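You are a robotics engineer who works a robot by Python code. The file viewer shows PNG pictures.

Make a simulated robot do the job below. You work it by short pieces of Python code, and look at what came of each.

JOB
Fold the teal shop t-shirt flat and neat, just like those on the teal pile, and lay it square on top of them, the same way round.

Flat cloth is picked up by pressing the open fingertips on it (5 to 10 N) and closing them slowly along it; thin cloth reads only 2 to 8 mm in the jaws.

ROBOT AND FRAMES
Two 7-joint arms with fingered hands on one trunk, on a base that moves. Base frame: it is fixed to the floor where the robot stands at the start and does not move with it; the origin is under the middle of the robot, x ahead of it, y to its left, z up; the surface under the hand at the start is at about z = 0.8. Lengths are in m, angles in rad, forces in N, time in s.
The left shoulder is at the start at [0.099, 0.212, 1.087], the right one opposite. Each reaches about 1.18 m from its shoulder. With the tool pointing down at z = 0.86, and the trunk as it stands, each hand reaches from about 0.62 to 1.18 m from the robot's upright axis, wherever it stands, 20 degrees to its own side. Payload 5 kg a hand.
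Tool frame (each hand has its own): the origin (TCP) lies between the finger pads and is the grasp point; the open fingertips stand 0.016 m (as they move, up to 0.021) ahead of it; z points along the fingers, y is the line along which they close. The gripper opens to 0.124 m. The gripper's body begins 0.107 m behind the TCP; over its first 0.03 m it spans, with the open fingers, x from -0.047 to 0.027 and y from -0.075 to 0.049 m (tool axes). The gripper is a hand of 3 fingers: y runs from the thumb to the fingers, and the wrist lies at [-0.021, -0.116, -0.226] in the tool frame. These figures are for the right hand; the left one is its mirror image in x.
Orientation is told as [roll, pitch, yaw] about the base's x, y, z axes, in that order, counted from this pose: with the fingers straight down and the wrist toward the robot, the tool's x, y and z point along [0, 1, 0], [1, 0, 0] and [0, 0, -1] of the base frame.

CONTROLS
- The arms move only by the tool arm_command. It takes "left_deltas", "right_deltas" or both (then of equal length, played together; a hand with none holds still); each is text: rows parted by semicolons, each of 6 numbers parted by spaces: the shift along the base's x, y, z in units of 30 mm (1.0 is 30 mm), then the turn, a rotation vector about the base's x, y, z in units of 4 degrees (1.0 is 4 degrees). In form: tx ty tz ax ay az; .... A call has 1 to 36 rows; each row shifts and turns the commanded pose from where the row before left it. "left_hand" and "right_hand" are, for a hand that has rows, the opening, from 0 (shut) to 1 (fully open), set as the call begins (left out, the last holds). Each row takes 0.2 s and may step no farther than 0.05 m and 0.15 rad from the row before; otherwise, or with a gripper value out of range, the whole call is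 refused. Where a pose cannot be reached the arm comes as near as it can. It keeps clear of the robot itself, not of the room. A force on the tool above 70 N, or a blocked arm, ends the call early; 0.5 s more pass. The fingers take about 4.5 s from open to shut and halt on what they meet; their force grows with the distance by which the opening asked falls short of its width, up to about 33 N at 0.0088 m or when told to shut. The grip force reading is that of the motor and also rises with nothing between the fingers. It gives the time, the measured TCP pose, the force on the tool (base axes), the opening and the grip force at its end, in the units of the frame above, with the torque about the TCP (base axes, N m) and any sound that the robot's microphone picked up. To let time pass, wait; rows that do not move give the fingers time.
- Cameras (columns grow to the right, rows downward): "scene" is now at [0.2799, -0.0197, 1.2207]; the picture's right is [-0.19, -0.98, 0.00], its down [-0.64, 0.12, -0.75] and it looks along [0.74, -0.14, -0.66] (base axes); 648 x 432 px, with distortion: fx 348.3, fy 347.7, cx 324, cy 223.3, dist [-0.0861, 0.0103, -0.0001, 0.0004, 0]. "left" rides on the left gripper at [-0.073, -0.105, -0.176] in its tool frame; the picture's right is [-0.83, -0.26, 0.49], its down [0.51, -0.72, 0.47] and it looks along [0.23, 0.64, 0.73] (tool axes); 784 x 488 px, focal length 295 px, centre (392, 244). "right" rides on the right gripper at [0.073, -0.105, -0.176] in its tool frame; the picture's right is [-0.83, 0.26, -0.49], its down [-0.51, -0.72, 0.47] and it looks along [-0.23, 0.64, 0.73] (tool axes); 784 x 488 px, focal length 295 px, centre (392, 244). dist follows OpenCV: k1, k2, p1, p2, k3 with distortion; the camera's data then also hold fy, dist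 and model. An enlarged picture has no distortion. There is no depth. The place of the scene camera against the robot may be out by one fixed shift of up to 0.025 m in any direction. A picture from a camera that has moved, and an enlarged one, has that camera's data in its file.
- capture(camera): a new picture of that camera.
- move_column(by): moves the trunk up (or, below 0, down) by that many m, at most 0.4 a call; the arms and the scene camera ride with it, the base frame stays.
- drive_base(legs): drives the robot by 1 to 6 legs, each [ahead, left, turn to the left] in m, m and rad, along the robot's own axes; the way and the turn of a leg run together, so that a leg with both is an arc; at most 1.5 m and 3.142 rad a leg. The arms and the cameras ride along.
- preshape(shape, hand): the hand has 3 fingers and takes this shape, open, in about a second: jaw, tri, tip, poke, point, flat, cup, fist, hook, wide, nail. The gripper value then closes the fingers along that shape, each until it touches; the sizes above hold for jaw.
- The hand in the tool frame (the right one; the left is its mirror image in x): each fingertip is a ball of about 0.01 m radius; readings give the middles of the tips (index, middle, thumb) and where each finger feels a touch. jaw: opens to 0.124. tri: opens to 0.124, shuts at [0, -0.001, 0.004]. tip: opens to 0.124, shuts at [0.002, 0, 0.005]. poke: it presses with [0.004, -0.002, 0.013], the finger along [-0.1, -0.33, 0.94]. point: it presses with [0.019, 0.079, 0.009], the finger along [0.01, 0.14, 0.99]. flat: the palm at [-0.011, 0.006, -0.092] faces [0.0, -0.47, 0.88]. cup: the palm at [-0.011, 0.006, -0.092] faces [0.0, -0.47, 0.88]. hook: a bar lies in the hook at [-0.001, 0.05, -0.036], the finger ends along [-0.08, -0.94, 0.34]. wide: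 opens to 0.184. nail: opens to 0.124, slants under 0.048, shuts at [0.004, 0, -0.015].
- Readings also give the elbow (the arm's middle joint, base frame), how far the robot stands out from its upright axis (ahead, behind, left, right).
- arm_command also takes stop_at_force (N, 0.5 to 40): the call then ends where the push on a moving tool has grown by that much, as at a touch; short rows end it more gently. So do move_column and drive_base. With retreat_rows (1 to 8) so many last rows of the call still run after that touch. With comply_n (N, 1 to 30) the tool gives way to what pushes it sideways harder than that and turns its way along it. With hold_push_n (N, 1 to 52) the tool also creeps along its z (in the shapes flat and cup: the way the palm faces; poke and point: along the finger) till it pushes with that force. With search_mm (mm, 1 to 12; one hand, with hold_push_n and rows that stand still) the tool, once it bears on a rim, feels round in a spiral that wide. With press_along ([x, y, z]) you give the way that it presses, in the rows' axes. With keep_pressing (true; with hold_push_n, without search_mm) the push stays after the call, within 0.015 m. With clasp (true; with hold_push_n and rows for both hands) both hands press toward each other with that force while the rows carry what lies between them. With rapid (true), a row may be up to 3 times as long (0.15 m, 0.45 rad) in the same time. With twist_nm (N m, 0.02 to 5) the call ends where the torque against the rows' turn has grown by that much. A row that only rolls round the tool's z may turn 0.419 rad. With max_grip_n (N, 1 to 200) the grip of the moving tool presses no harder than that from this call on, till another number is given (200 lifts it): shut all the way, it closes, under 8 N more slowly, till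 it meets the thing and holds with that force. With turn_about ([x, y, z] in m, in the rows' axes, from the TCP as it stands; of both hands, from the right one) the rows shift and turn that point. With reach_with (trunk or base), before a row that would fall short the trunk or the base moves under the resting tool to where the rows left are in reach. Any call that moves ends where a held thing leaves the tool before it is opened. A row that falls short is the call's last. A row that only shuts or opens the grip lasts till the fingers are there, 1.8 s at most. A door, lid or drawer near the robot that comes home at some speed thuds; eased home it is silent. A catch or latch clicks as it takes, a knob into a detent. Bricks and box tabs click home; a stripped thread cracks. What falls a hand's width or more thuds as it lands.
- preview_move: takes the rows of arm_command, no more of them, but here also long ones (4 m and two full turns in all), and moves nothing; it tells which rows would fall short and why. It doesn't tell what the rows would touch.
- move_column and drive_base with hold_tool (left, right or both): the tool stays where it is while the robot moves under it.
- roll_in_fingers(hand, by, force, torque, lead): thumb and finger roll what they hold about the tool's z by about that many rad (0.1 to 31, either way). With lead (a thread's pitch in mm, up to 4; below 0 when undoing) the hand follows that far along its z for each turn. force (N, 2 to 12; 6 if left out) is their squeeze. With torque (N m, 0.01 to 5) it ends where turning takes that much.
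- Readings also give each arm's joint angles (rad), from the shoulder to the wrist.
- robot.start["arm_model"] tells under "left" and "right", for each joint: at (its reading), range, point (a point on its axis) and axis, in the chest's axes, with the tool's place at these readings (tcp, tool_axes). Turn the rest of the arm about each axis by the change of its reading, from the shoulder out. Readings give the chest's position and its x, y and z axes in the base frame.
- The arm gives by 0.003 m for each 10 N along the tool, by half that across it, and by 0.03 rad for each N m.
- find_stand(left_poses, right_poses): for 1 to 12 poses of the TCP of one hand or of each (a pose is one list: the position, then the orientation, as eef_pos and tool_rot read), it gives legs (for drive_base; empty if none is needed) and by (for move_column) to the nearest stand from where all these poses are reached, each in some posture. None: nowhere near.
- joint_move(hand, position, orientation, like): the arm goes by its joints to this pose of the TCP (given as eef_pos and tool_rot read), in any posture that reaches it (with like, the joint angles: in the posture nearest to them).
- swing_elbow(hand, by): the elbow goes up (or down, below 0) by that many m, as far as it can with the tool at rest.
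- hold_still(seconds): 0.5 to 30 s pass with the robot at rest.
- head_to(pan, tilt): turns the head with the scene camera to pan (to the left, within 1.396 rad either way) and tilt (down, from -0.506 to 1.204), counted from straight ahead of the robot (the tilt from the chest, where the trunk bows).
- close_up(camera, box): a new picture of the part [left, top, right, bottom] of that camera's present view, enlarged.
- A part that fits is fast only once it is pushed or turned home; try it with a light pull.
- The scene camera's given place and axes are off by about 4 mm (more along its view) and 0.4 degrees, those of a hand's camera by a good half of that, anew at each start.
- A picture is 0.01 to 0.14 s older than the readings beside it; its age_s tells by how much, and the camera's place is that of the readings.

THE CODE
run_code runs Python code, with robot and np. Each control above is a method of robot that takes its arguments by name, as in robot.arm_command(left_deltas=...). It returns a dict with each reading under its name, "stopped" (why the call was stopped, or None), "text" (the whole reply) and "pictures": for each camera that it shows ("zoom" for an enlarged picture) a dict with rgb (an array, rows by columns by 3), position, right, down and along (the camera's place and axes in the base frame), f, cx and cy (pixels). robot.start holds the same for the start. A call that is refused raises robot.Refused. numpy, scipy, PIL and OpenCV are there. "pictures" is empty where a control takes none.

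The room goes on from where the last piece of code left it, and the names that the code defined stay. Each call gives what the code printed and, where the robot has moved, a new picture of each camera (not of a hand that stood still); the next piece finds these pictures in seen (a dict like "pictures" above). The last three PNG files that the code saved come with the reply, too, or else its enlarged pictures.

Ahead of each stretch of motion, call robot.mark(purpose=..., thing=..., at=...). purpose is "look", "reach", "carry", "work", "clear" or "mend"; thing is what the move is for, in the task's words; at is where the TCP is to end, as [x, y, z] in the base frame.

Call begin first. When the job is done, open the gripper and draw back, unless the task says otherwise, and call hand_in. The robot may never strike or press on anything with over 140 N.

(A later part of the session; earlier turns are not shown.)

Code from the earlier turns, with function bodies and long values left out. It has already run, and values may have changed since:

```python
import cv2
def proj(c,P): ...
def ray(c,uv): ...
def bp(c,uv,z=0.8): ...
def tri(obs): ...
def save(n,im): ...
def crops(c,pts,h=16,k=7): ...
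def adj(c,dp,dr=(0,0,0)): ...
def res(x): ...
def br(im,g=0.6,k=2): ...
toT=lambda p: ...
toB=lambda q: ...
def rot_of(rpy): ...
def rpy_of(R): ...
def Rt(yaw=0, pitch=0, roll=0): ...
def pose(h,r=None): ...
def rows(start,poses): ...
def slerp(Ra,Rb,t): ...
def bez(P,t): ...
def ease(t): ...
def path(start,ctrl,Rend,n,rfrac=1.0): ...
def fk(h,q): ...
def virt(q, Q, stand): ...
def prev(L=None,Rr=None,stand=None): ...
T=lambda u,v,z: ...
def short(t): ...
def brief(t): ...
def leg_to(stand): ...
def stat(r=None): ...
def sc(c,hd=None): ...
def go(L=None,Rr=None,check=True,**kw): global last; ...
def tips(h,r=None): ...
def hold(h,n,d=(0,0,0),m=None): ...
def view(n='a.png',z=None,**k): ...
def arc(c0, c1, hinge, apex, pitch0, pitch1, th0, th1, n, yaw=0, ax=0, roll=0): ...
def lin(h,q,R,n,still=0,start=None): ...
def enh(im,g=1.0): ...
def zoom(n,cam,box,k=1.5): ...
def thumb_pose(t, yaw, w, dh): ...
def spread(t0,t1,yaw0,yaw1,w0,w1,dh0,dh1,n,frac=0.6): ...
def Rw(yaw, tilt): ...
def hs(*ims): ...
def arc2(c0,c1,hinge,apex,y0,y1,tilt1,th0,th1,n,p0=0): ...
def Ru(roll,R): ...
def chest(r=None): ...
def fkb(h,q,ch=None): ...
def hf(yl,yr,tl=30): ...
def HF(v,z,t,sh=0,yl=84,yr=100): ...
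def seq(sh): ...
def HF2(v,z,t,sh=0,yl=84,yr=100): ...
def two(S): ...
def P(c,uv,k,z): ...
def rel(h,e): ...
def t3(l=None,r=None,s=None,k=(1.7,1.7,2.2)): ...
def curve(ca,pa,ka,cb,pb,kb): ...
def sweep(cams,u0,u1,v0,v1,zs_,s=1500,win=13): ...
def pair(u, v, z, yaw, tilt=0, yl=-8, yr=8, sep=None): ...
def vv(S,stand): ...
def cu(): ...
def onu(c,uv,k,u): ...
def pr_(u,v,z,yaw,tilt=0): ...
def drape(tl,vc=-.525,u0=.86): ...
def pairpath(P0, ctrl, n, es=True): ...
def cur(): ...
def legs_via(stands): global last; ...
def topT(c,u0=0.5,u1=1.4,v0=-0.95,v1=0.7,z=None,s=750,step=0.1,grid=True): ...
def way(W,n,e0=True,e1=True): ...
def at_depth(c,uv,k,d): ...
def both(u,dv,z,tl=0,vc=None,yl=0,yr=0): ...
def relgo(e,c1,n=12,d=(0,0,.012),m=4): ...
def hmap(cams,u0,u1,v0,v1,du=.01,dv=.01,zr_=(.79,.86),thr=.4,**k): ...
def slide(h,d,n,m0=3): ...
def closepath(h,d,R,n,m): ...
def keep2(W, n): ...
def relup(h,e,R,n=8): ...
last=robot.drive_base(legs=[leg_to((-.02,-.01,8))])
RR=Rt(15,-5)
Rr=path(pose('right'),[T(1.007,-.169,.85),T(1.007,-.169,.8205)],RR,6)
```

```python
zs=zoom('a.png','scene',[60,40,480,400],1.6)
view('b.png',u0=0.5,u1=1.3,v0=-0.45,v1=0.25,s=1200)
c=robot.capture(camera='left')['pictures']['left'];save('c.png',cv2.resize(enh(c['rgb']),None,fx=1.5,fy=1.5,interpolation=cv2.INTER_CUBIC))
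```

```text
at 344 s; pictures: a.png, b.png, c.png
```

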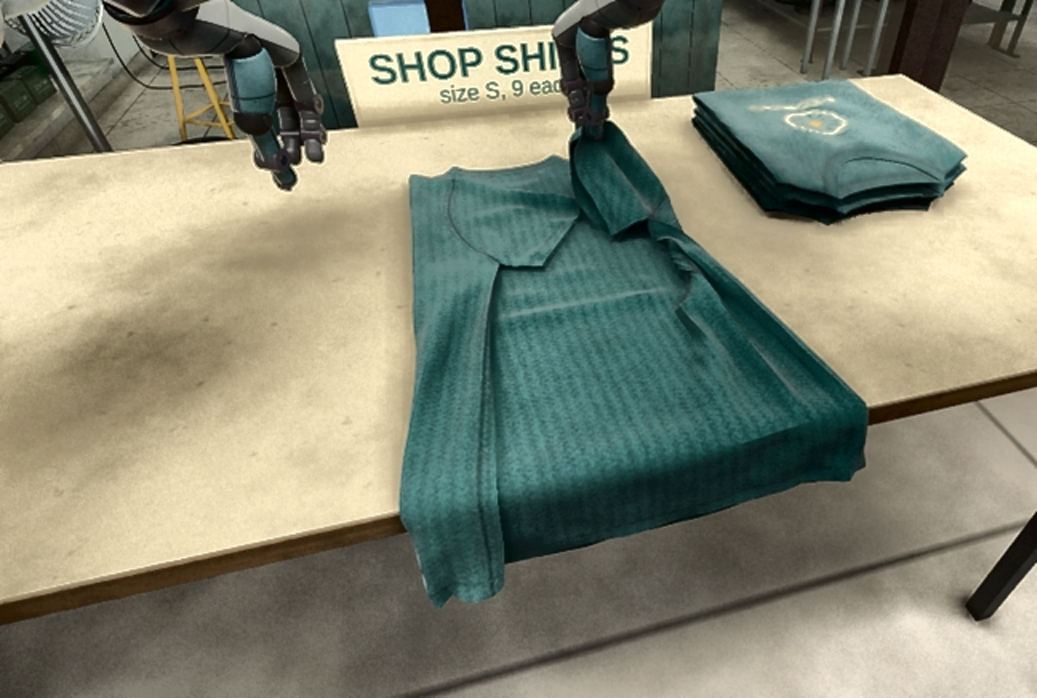

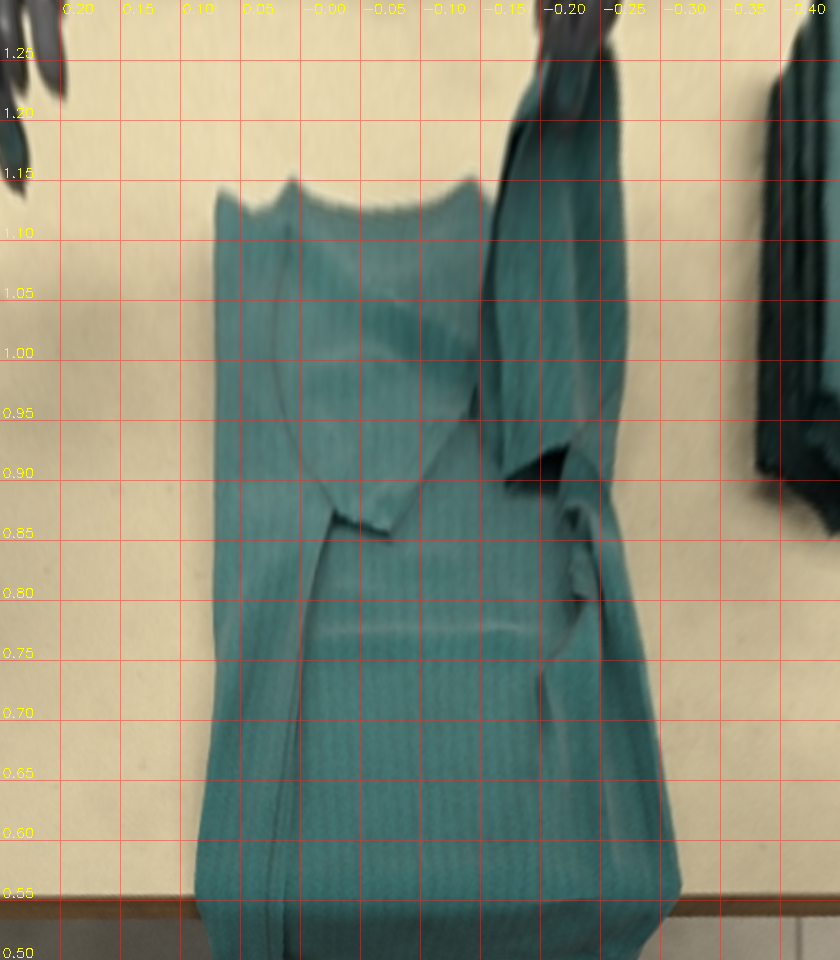

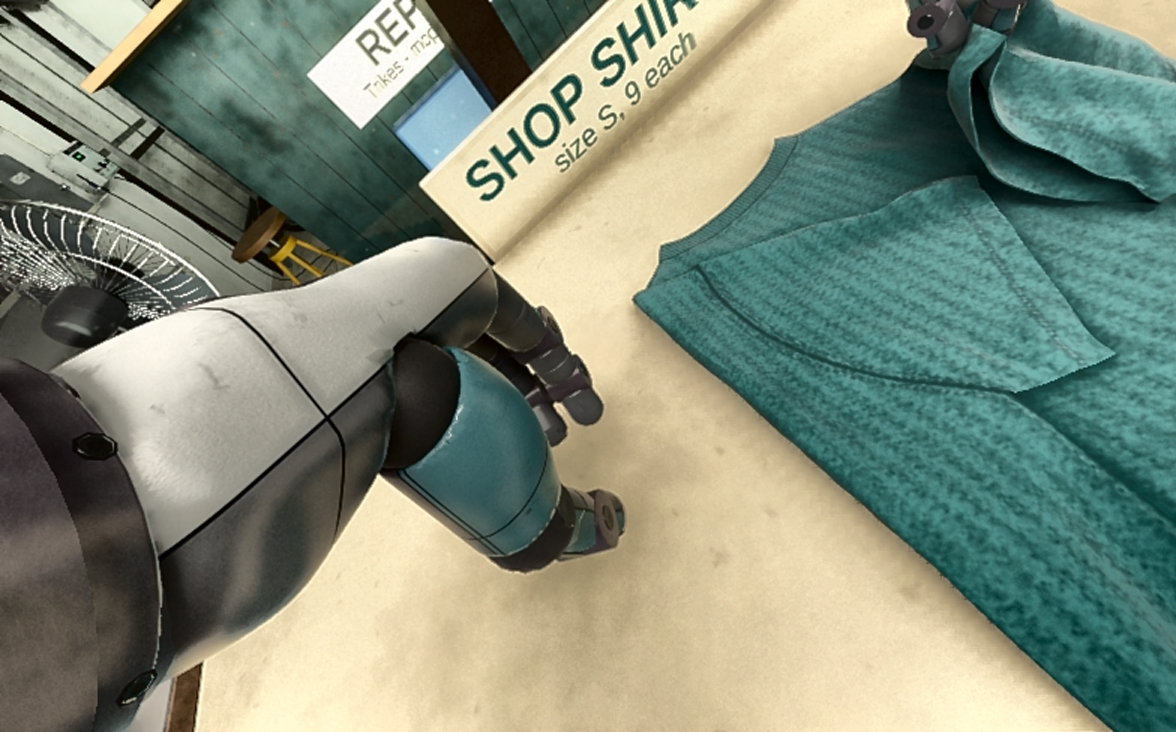

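```python
robot.mark(purpose='mend',thing='right sleeve of the teal t-shirt',at=list(map(float,T(0.952,-0.055,0.85))))
Rr=path(pose('right'),[T(0.975,-0.11,0.905),T(0.958,-0.07,0.885),T(0.952,-0.055,0.852)],Rt(27),12)
go(Rr=Rr)
zs=zoom('a.png','scene',[120,60,420,360],1.8)
view('b.png',u0=0.5,u1=1.3,v0=-0.45,v1=0.25,s=1200)
c=robot.capture(camera='left')['pictures']['left'];save('c.png',cv2.resize(enh(c['rgb']),None,fx=1.5,fy=1.5,interpolation=cv2.INTER_CUBIC))
```

```text
t 346.3 stopped None
left [0.9298 0.1595 0.92  ] ypr [-14.8  -0.1  -0.2] F [-0.2 -0.1 -0.5] w 0.0358 g 0.0 q [2.248, 0.464, -1.539, 1.278, 1.316, -1.047, 0.487] elb [0.46 0.46 1.12]
right [ 0.9519 -0.0552  0.8514] ypr [26.8  0.1 -0.1] F [-0.4 -0.8 -0.1] w 0.0 g 32.6 q [-0.654, 2.519, 1.045, 1.363, 1.595, -0.684, 0.471] elb [ 0.53 -0.4   1.19]
base [-0.0232 -0.0064] 8.1 chest [0.0568 0.0045 1.1037]
at 347 s; pictures: scene, right, a.png, b.png, c.png
```

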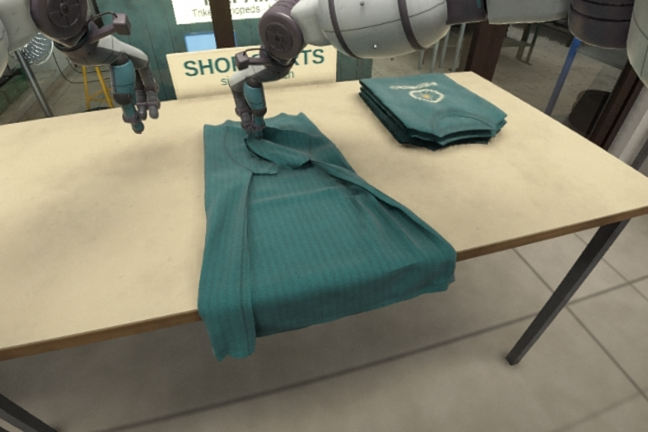

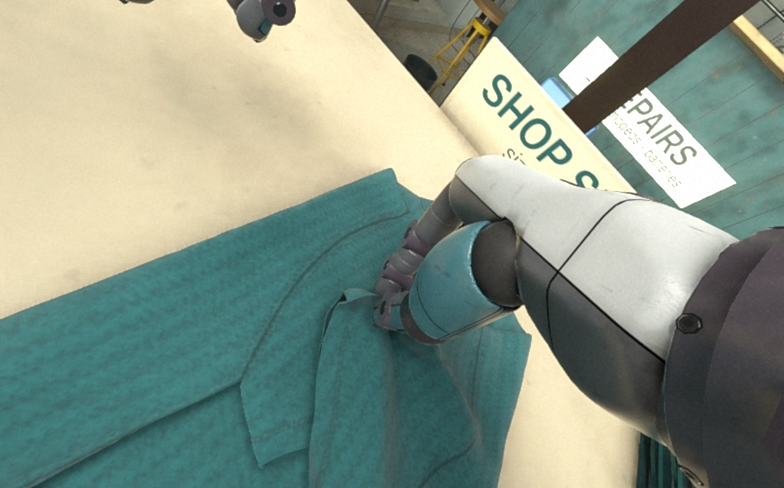

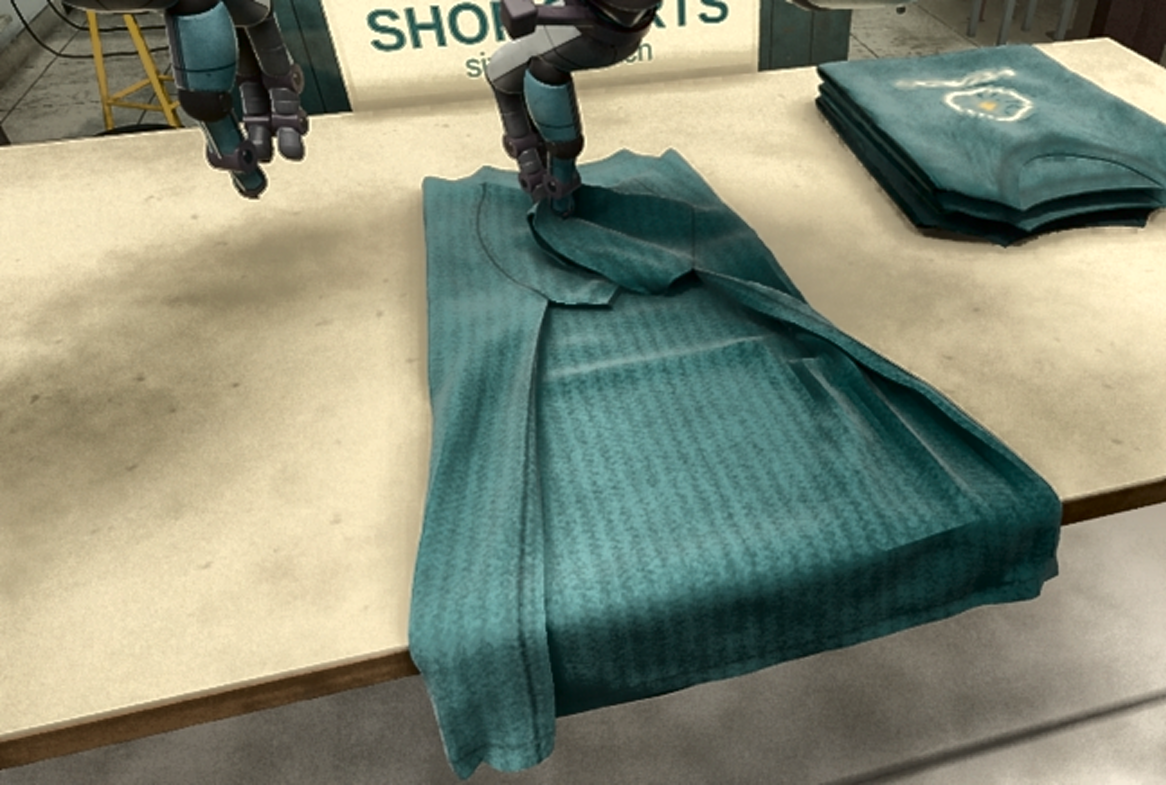

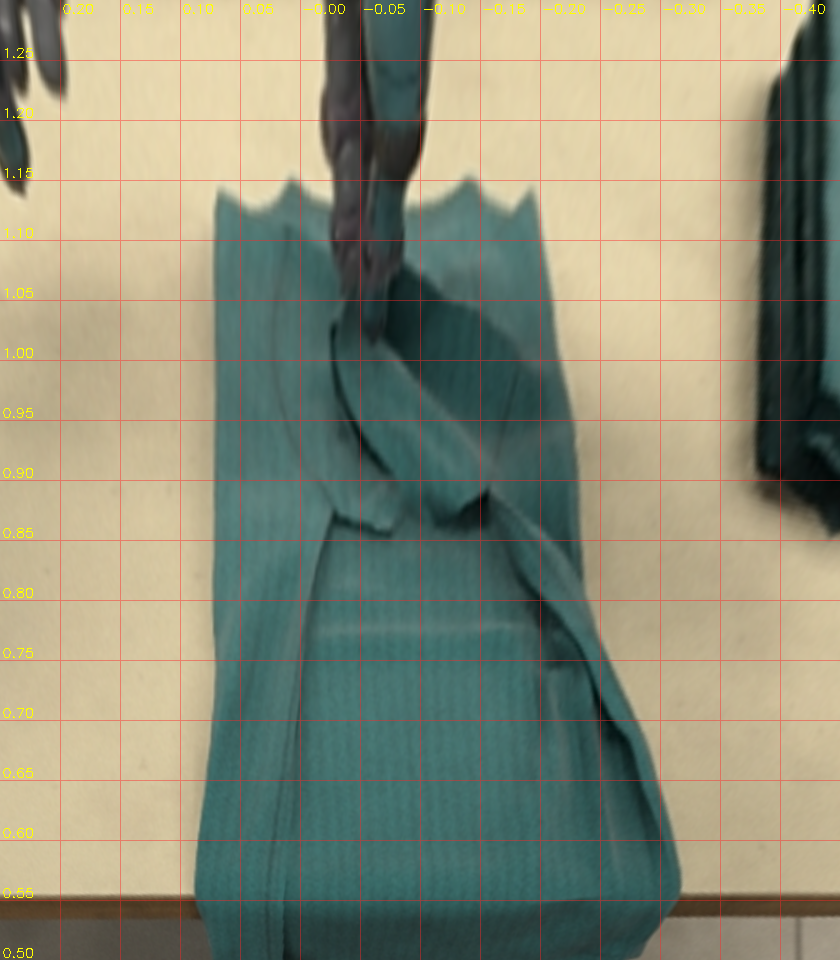

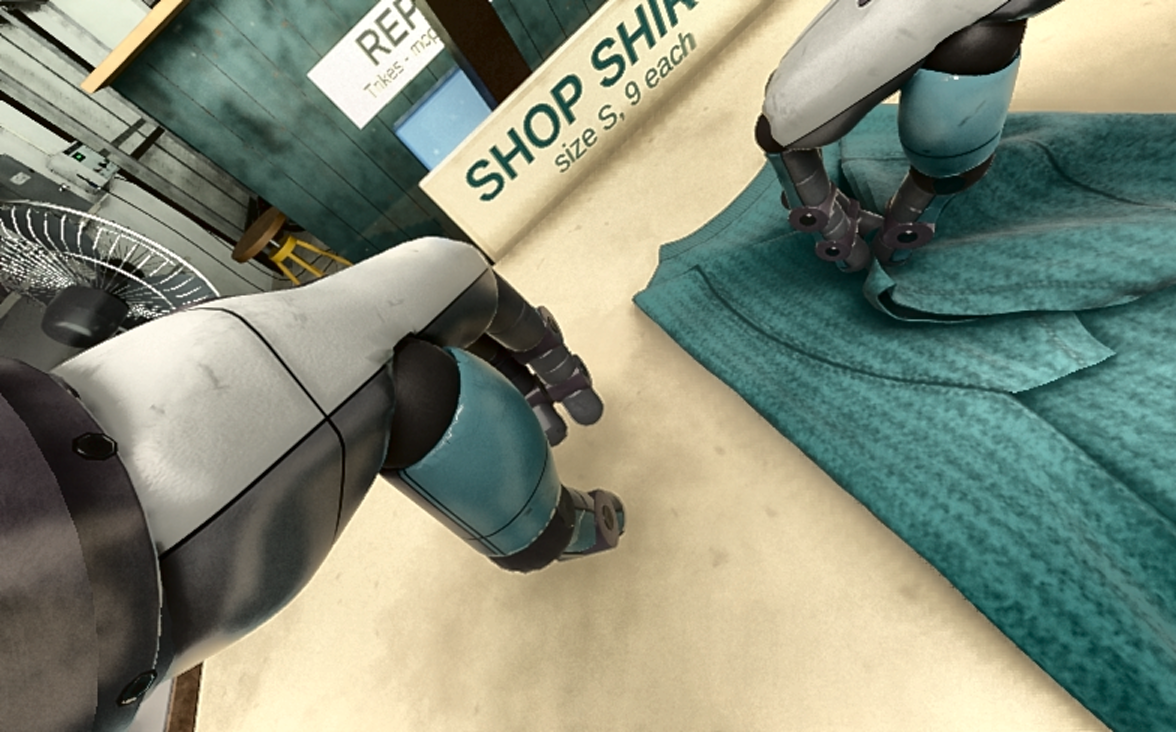

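```python
Rr=path(pose('right'),[T(0.966,-0.046,0.85),T(0.976,-0.036,0.836)],Rt(27),6)
go(Rr=Rr)
zs=zoom('a.png','scene',[120,60,420,360],1.8)
view('b.png',u0=0.5,u1=1.3,v0=-0.45,v1=0.25,s=1200)
c=robot.capture(camera='right')['pictures']['right'];save('c.png',cv2.resize(enh(c['rgb']),None,fx=1.5,fy=1.5,interpolation=cv2.INTER_CUBIC))
```

```text
t 348.2 stopped None
left [0.9297 0.1596 0.9205] ypr [-14.8  -0.1  -0.2] F [-0.6 -0.5 -0.7] w 0.0358 g 0.0 q [2.244, 0.464, -1.534, 1.278, 1.312, -1.051, 0.485] elb [0.46 0.46 1.11]
right [ 0.9758 -0.0355  0.8363] ypr [27.3 -0.1  0.3] F [-0.3 -0.6 -0.6] w 0.0 g 33.1 q [-0.752, 2.56, 1.152, 1.257, 1.581, -0.714, 0.412] elb [ 0.54 -0.38  1.16]
base [-0.0231 -0.0063] 8.1 chest [0.0567 0.0046 1.1036]
at 348 s; pictures: scene, right, a.png, b.png, c.png
```

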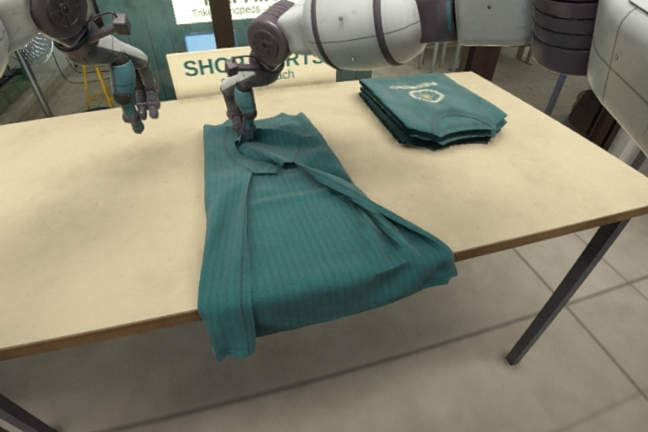

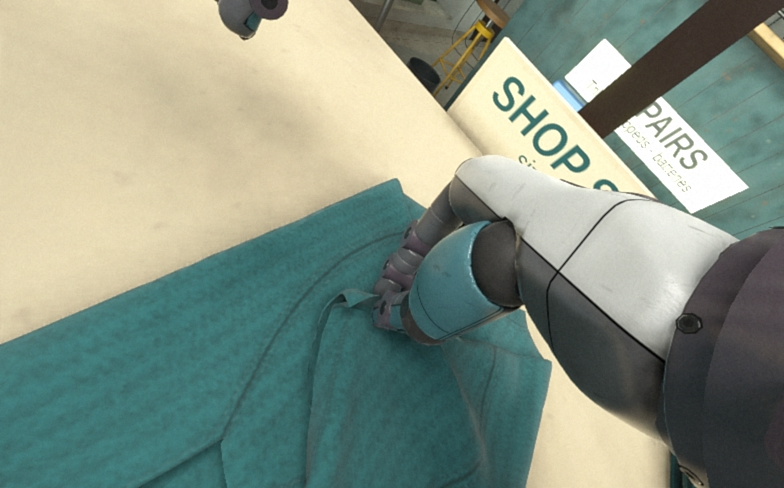

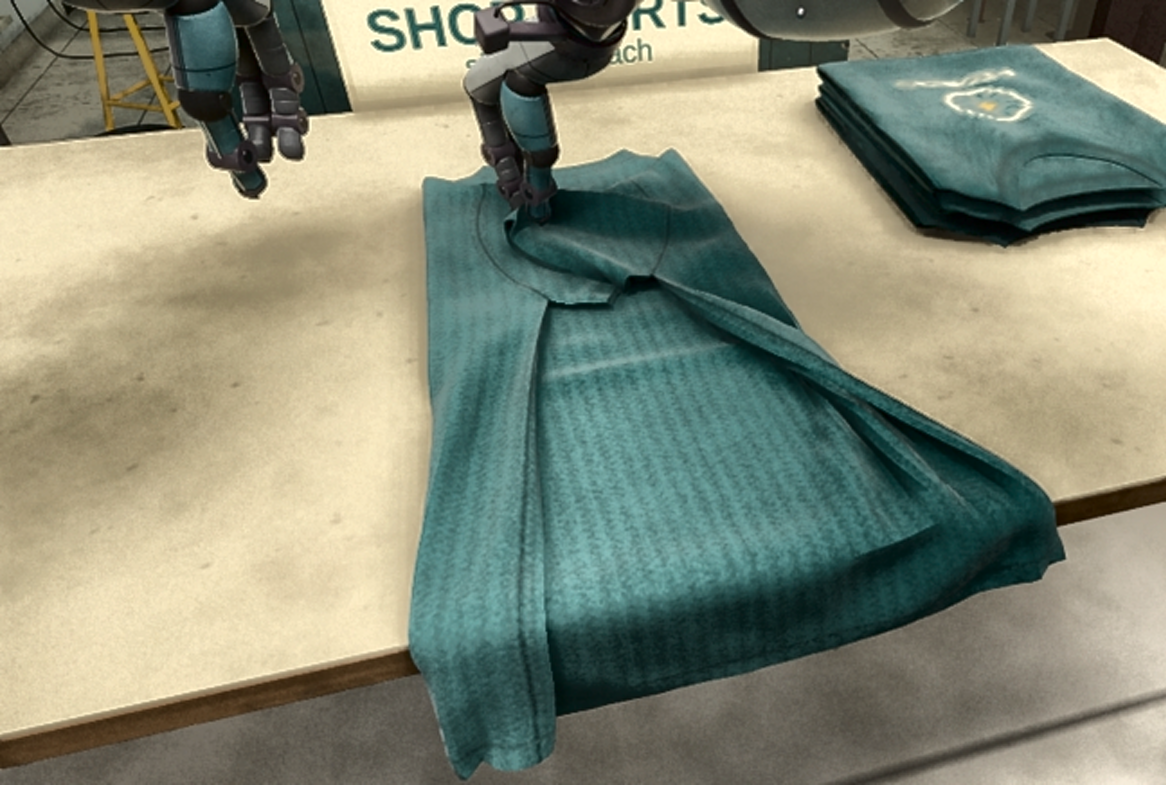

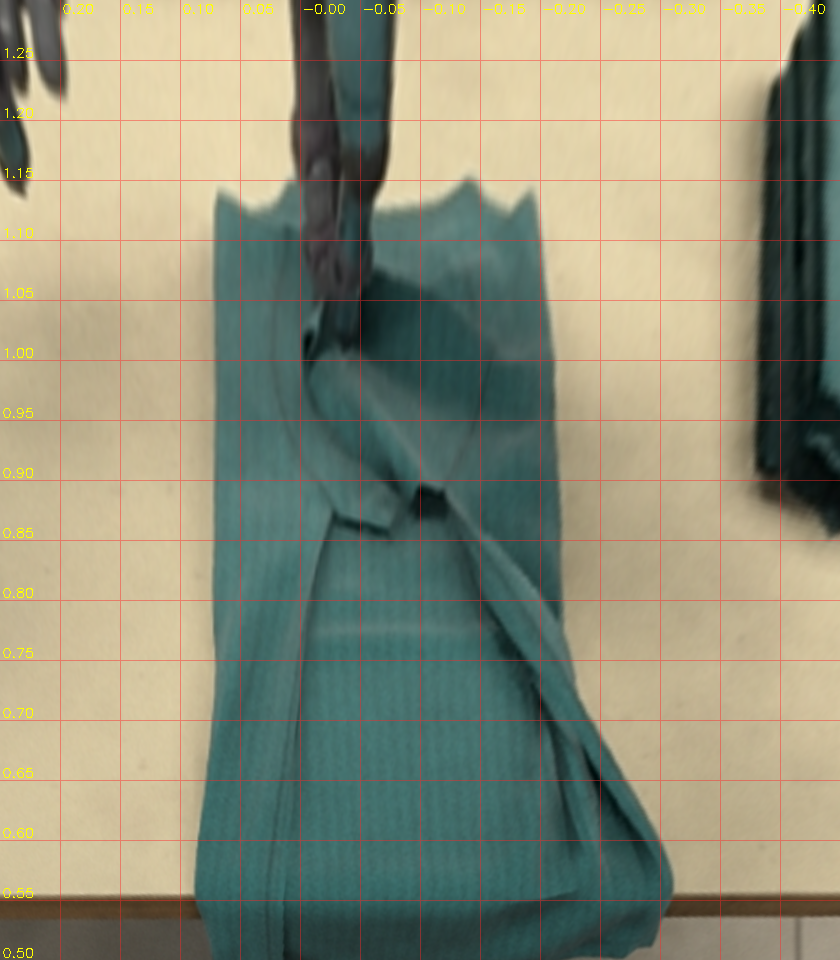

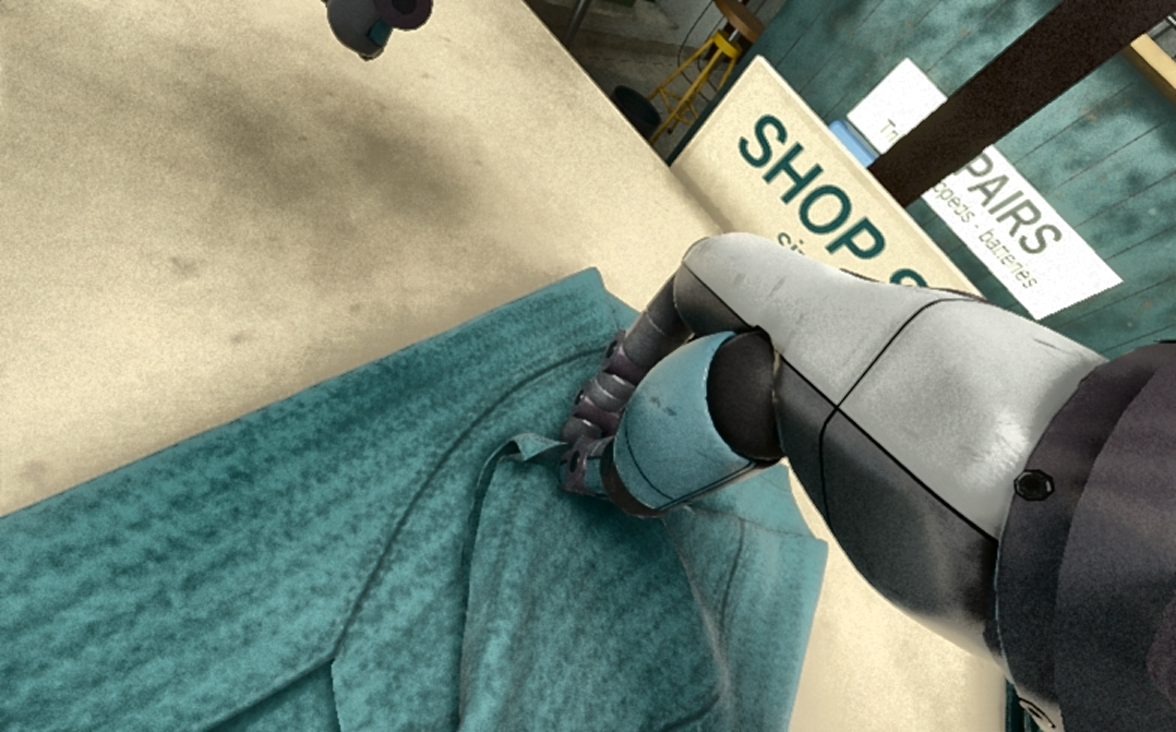

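```python
robot.mark(purpose='clear',thing='right sleeve of the teal t-shirt',at=list(map(float,T(0.976,-0.036,0.85))))
go(Rr=hold('right',8,(0,0,0.014),6),right_hand=0.036/0.124)
c=robot.capture(camera='right')['pictures']['right'];save('c.png',cv2.resize(enh(c['rgb']),None,fx=1.5,fy=1.5,interpolation=cv2.INTER_CUBIC))
zs=zoom('a.png','scene',[120,60,420,360],1.8)
print(tips('right'))
```

```text
t 350.1 stopped None
left [0.9297 0.1594 0.9201] ypr [-14.8  -0.1  -0.2] F [-0.4  0.1 -0.5] w 0.0358 g 0.0 q [2.244, 0.464, -1.534, 1.278, 1.312, -1.051, 0.485] elb [0.46 0.46 1.11]
right [ 0.9758 -0.0362  0.8496] ypr [27.3 -0.2  0.3] F [-0.1 -0.3 -0.1] w 0.0374 g 0.0 q [-0.735, 2.557, 1.155, 1.262, 1.592, -0.728, 0.407] elb [ 0.54 -0.38  1.16]
base [-0.0232 -0.0064] 8.1 chest [0.0568 0.0044 1.1035]
[[ 0.9975 -0.0162  0.8448]
 [ 1.0065 -0.0367  0.8441]
 [ 0.9502 -0.0493  0.8467]]
at 350 s; pictures: scene, right, c.png, a.png
```

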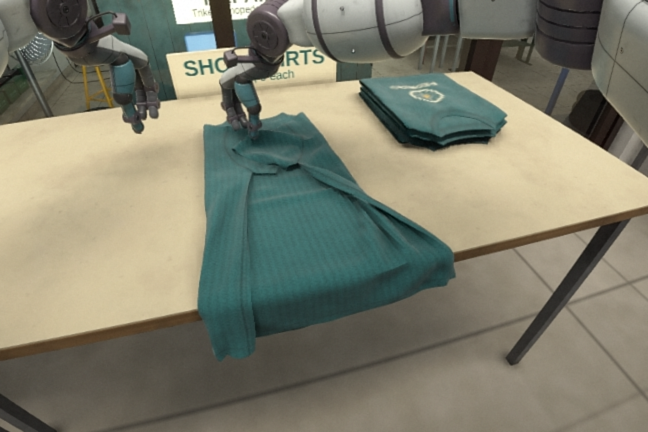

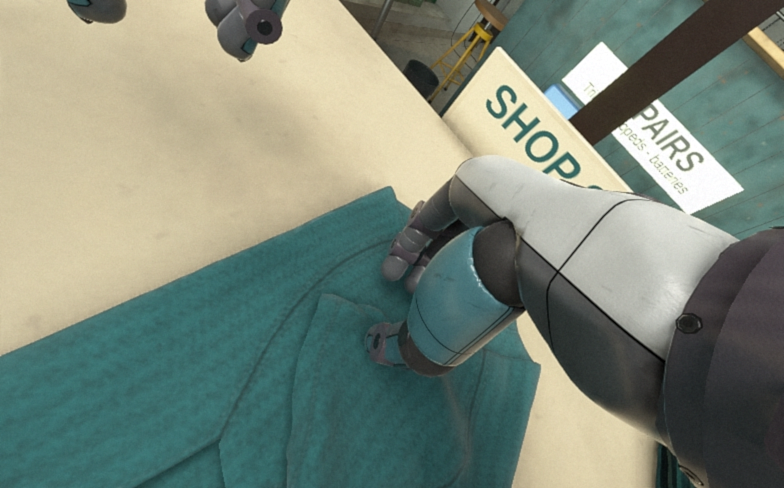

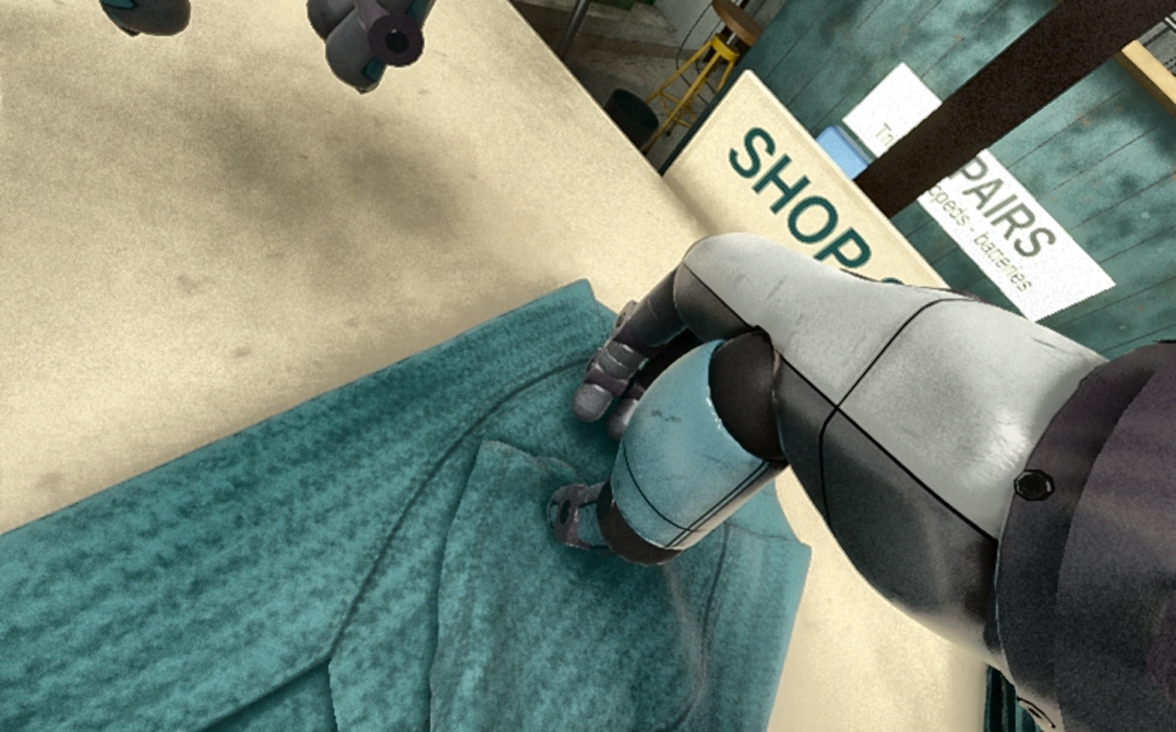

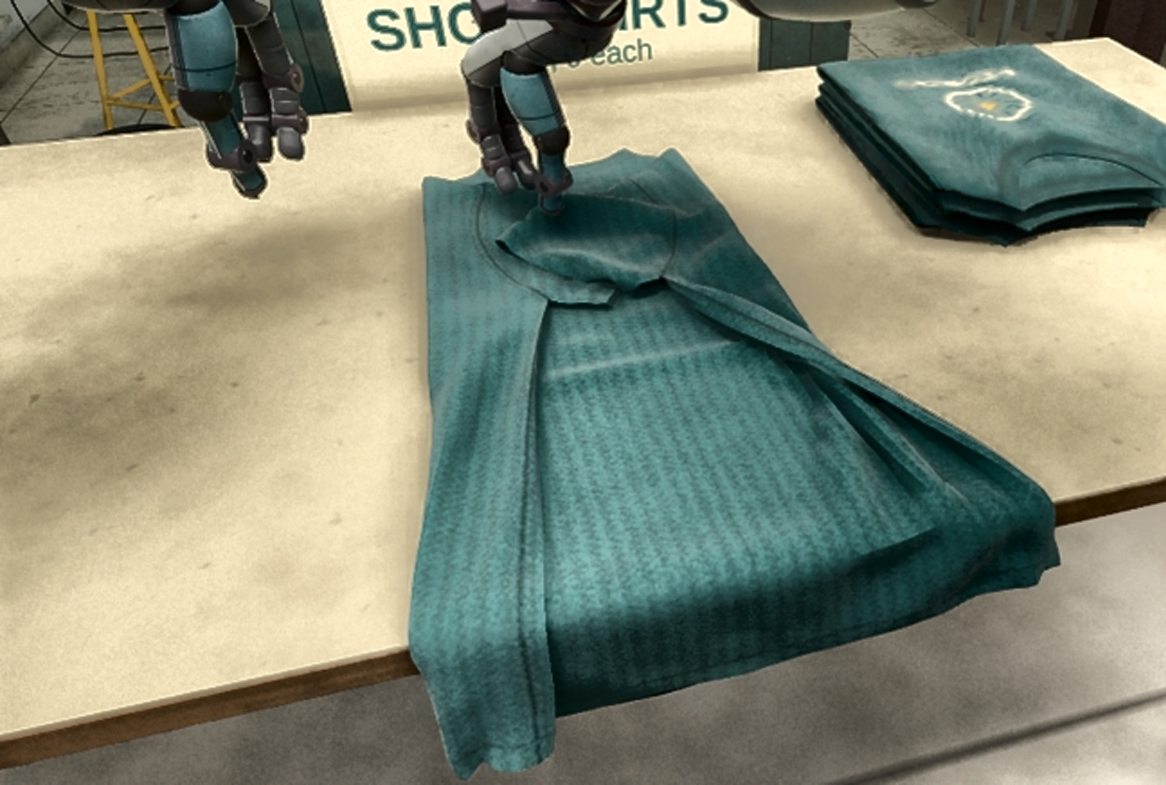

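```python
zl=zoom('a.png','left',[480,60,784,300],1.4)
PL=T(0.905,0.032,0.835);PR=T(0.905,-0.178,0.835)
L=path(pose('left'),[T(0.92,0.09,0.92),T(0.905,0.032,0.88),PL],Rt(-7),10)
Rr=path(pose('right'),[T(0.97,-0.04,0.90),T(0.905,-0.178,0.90),PR],Rt(5),10)
L2=L+[(T(0.905+0.125*i/4,0.032,0.818),Rt(-7)) for i in range(5)];R2=Rr+[(T(0.905+0.125*i/4,-0.178,0.818),Rt(5)) for i in range(5)]
print(brief(prev(L2,R2)))
```

```text
OK
at 350 s; pictures: scene, a.png
```

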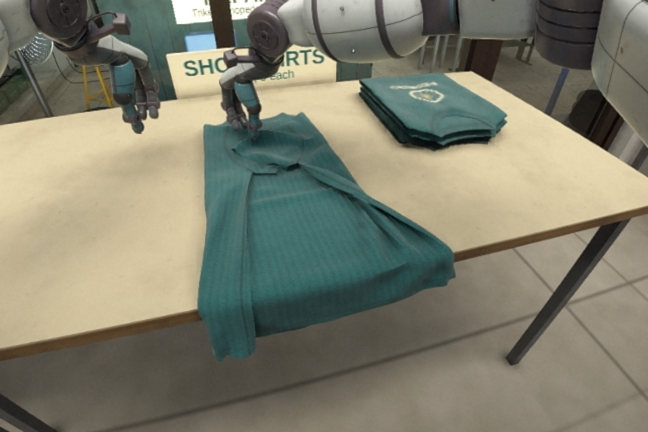

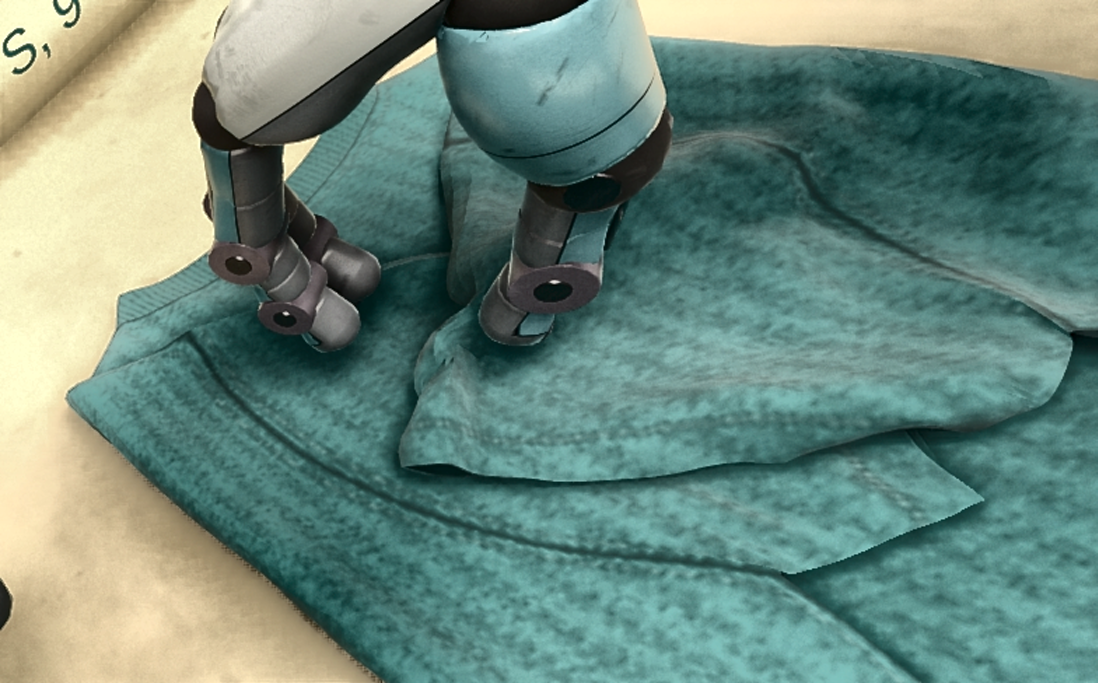

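```python
robot.mark(purpose='reach',thing='teal t-shirt, both side flaps',at=list(map(float,T(0.905,-0.178,0.826))))
PL=T(0.905,0.032,0.824);PR=T(0.905,-0.178,0.826)
L=path(pose('left'),[T(0.92,0.09,0.92),T(0.905,0.032,0.89),T(0.905,0.032,0.86),PL],Rt(-7),12)
Rr=path(pose('right'),[T(0.975,-0.04,0.90),T(0.905,-0.178,0.92),T(0.905,-0.178,0.87),PR],Rt(5),12)
go(L,Rr)
zs=zoom('a.png','scene',[120,60,480,360],1.8)
view('b.png',u0=0.5,u1=1.3,v0=-0.45,v1=0.25,s=1200)
```

```text
t 353.1 stopped None
left [0.9051 0.0319 0.8245] ypr [-7.   0.1 -0.1] F [-0.4 -0.1 -0.7] w 0.0358 g 0.1 q [2.176, 0.304, -1.635, 1.34, 1.068, -1.061, 0.925] elb [0.49 0.39 1.08]
right [ 0.9046 -0.1779  0.8263] ypr [5.1 0.  0. ] F [-0.2 -0.3  0.1] w 0.0374 g 0.1 q [-0.628, 2.297, 1.014, 1.607, 1.21, -0.826, 1.023] elb [ 0.48 -0.49  1.18]
base [-0.0231 -0.0063] 8.1 chest [0.0564 0.0043 1.1055]
at 353 s; pictures: scene, right, left, a.png, b.png
```

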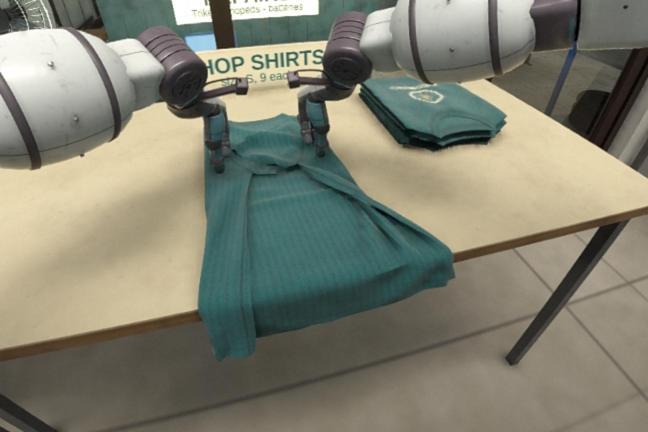

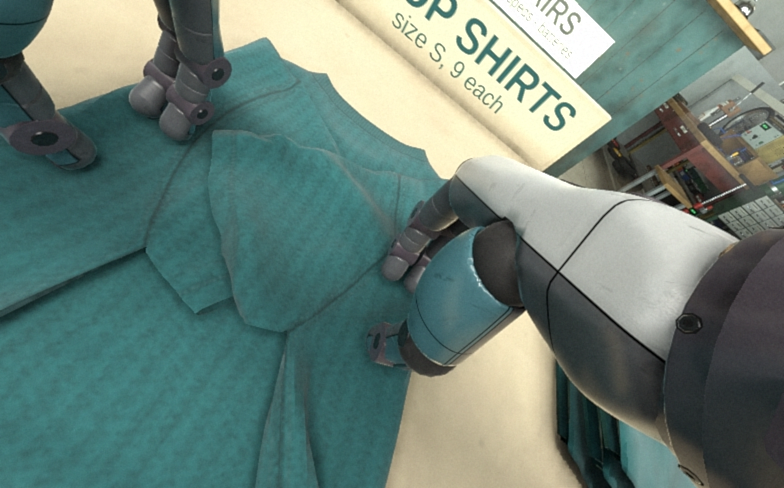

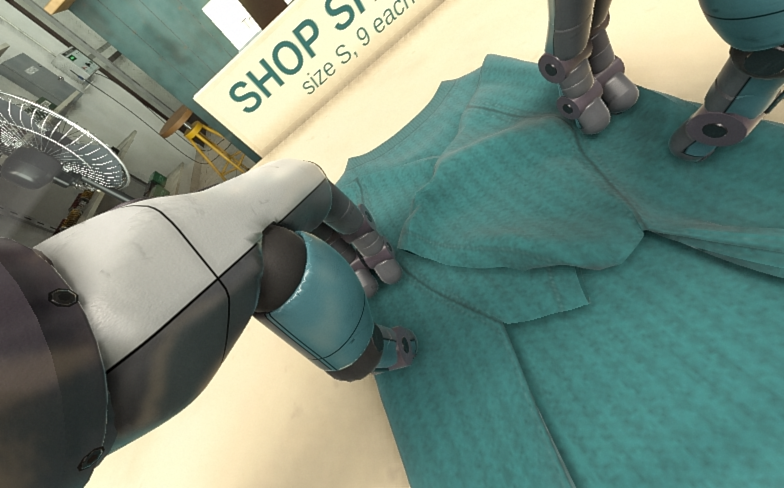

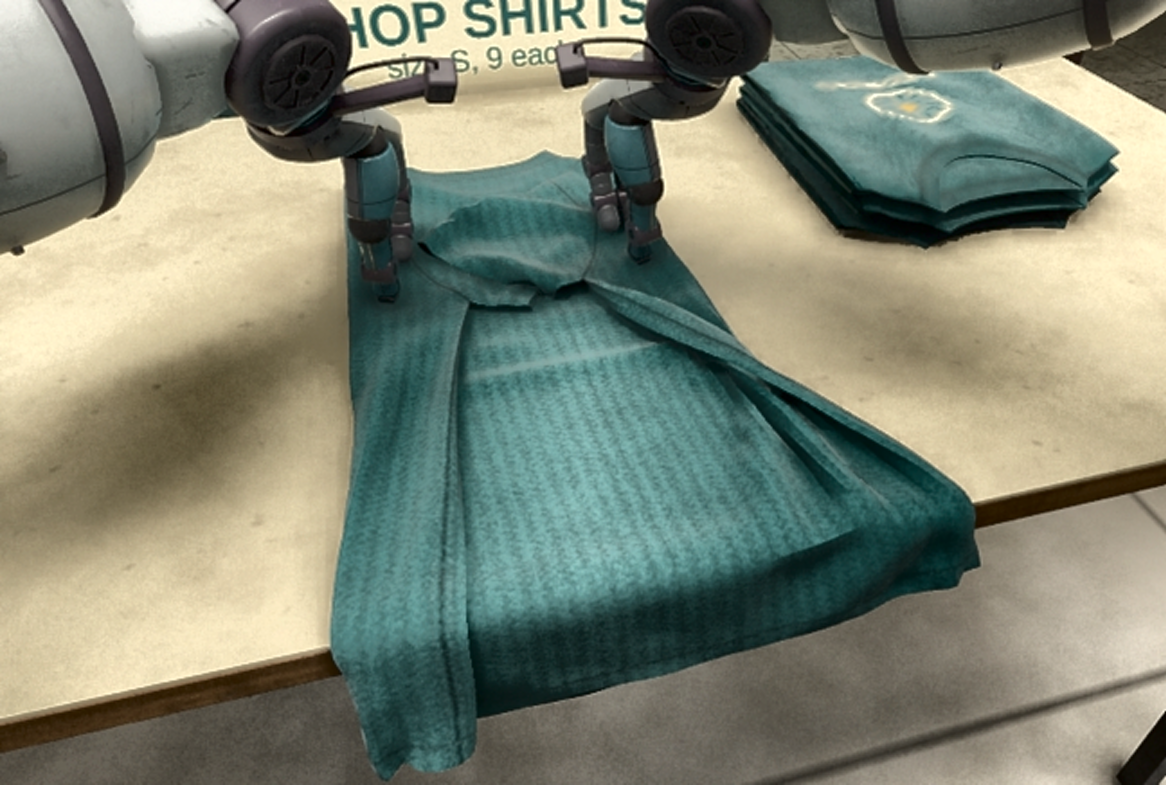

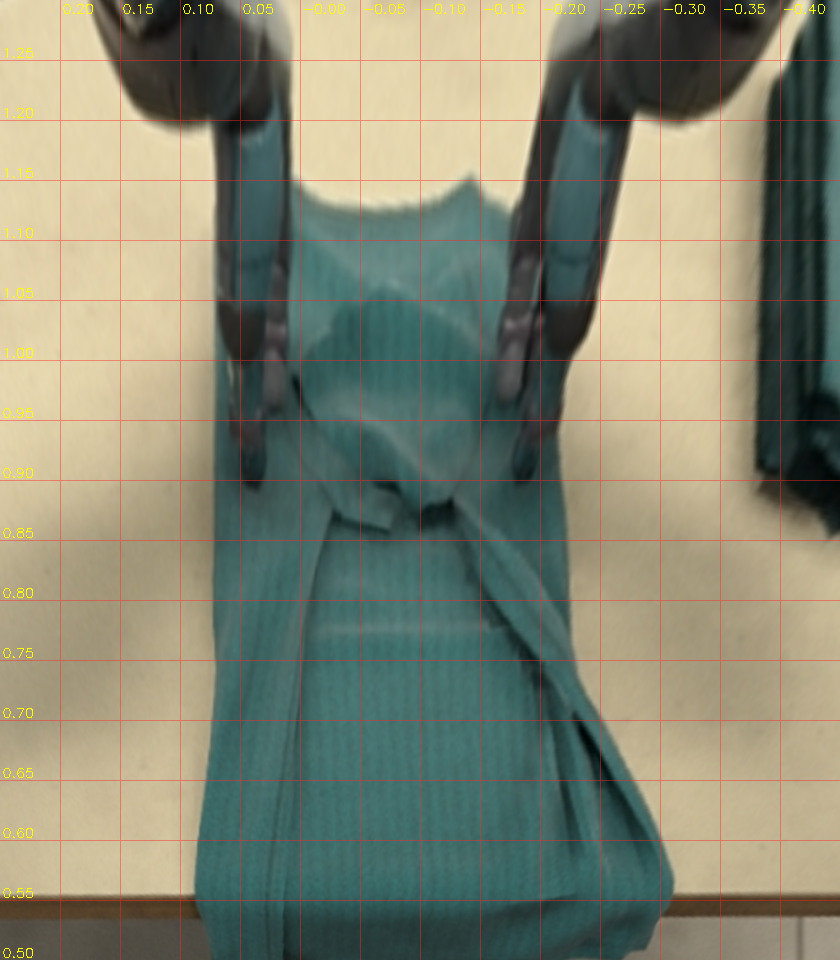

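```python
robot.mark(purpose='mend',thing='teal t-shirt, slide its hem onto the table',at=list(map(float,T(1.03,-0.178,0.817))))
go(slide('left',(0.125,0,0),12,5),slide('right',(0.125,0,0),12,5),hold_push_n=3.5)
zs=zoom('a.png','scene',[120,60,480,360],1.8)
view('b.png',u0=0.5,u1=1.35,v0=-0.45,v1=0.25,s=1200)
```

```text
t 357.0 stopped None
left [1.0291 0.0319 0.8166] ypr [-7.   0.1  0. ] F [-1.4 -0.4  2.8] w 0.0382 g 2.0 q [2.119, 0.026, -1.527, 0.696, 1.196, -0.956, 0.506] elb [0.52 0.26 1.06]
right [ 1.0293 -0.1778  0.8176] ypr [5.2 0.  0.1] F [-1.4 -0.7  3.7] w 0.0348 g 0.0 q [-0.756, 2.506, 1.065, 1.126, 1.485, -0.738, 0.679] elb [ 0.53 -0.4   1.15]
base [-0.0232 -0.0064] 8.1 chest [0.0553 0.0045 1.1055]
at 357 s; pictures: scene, right, left, a.png, b.png
```

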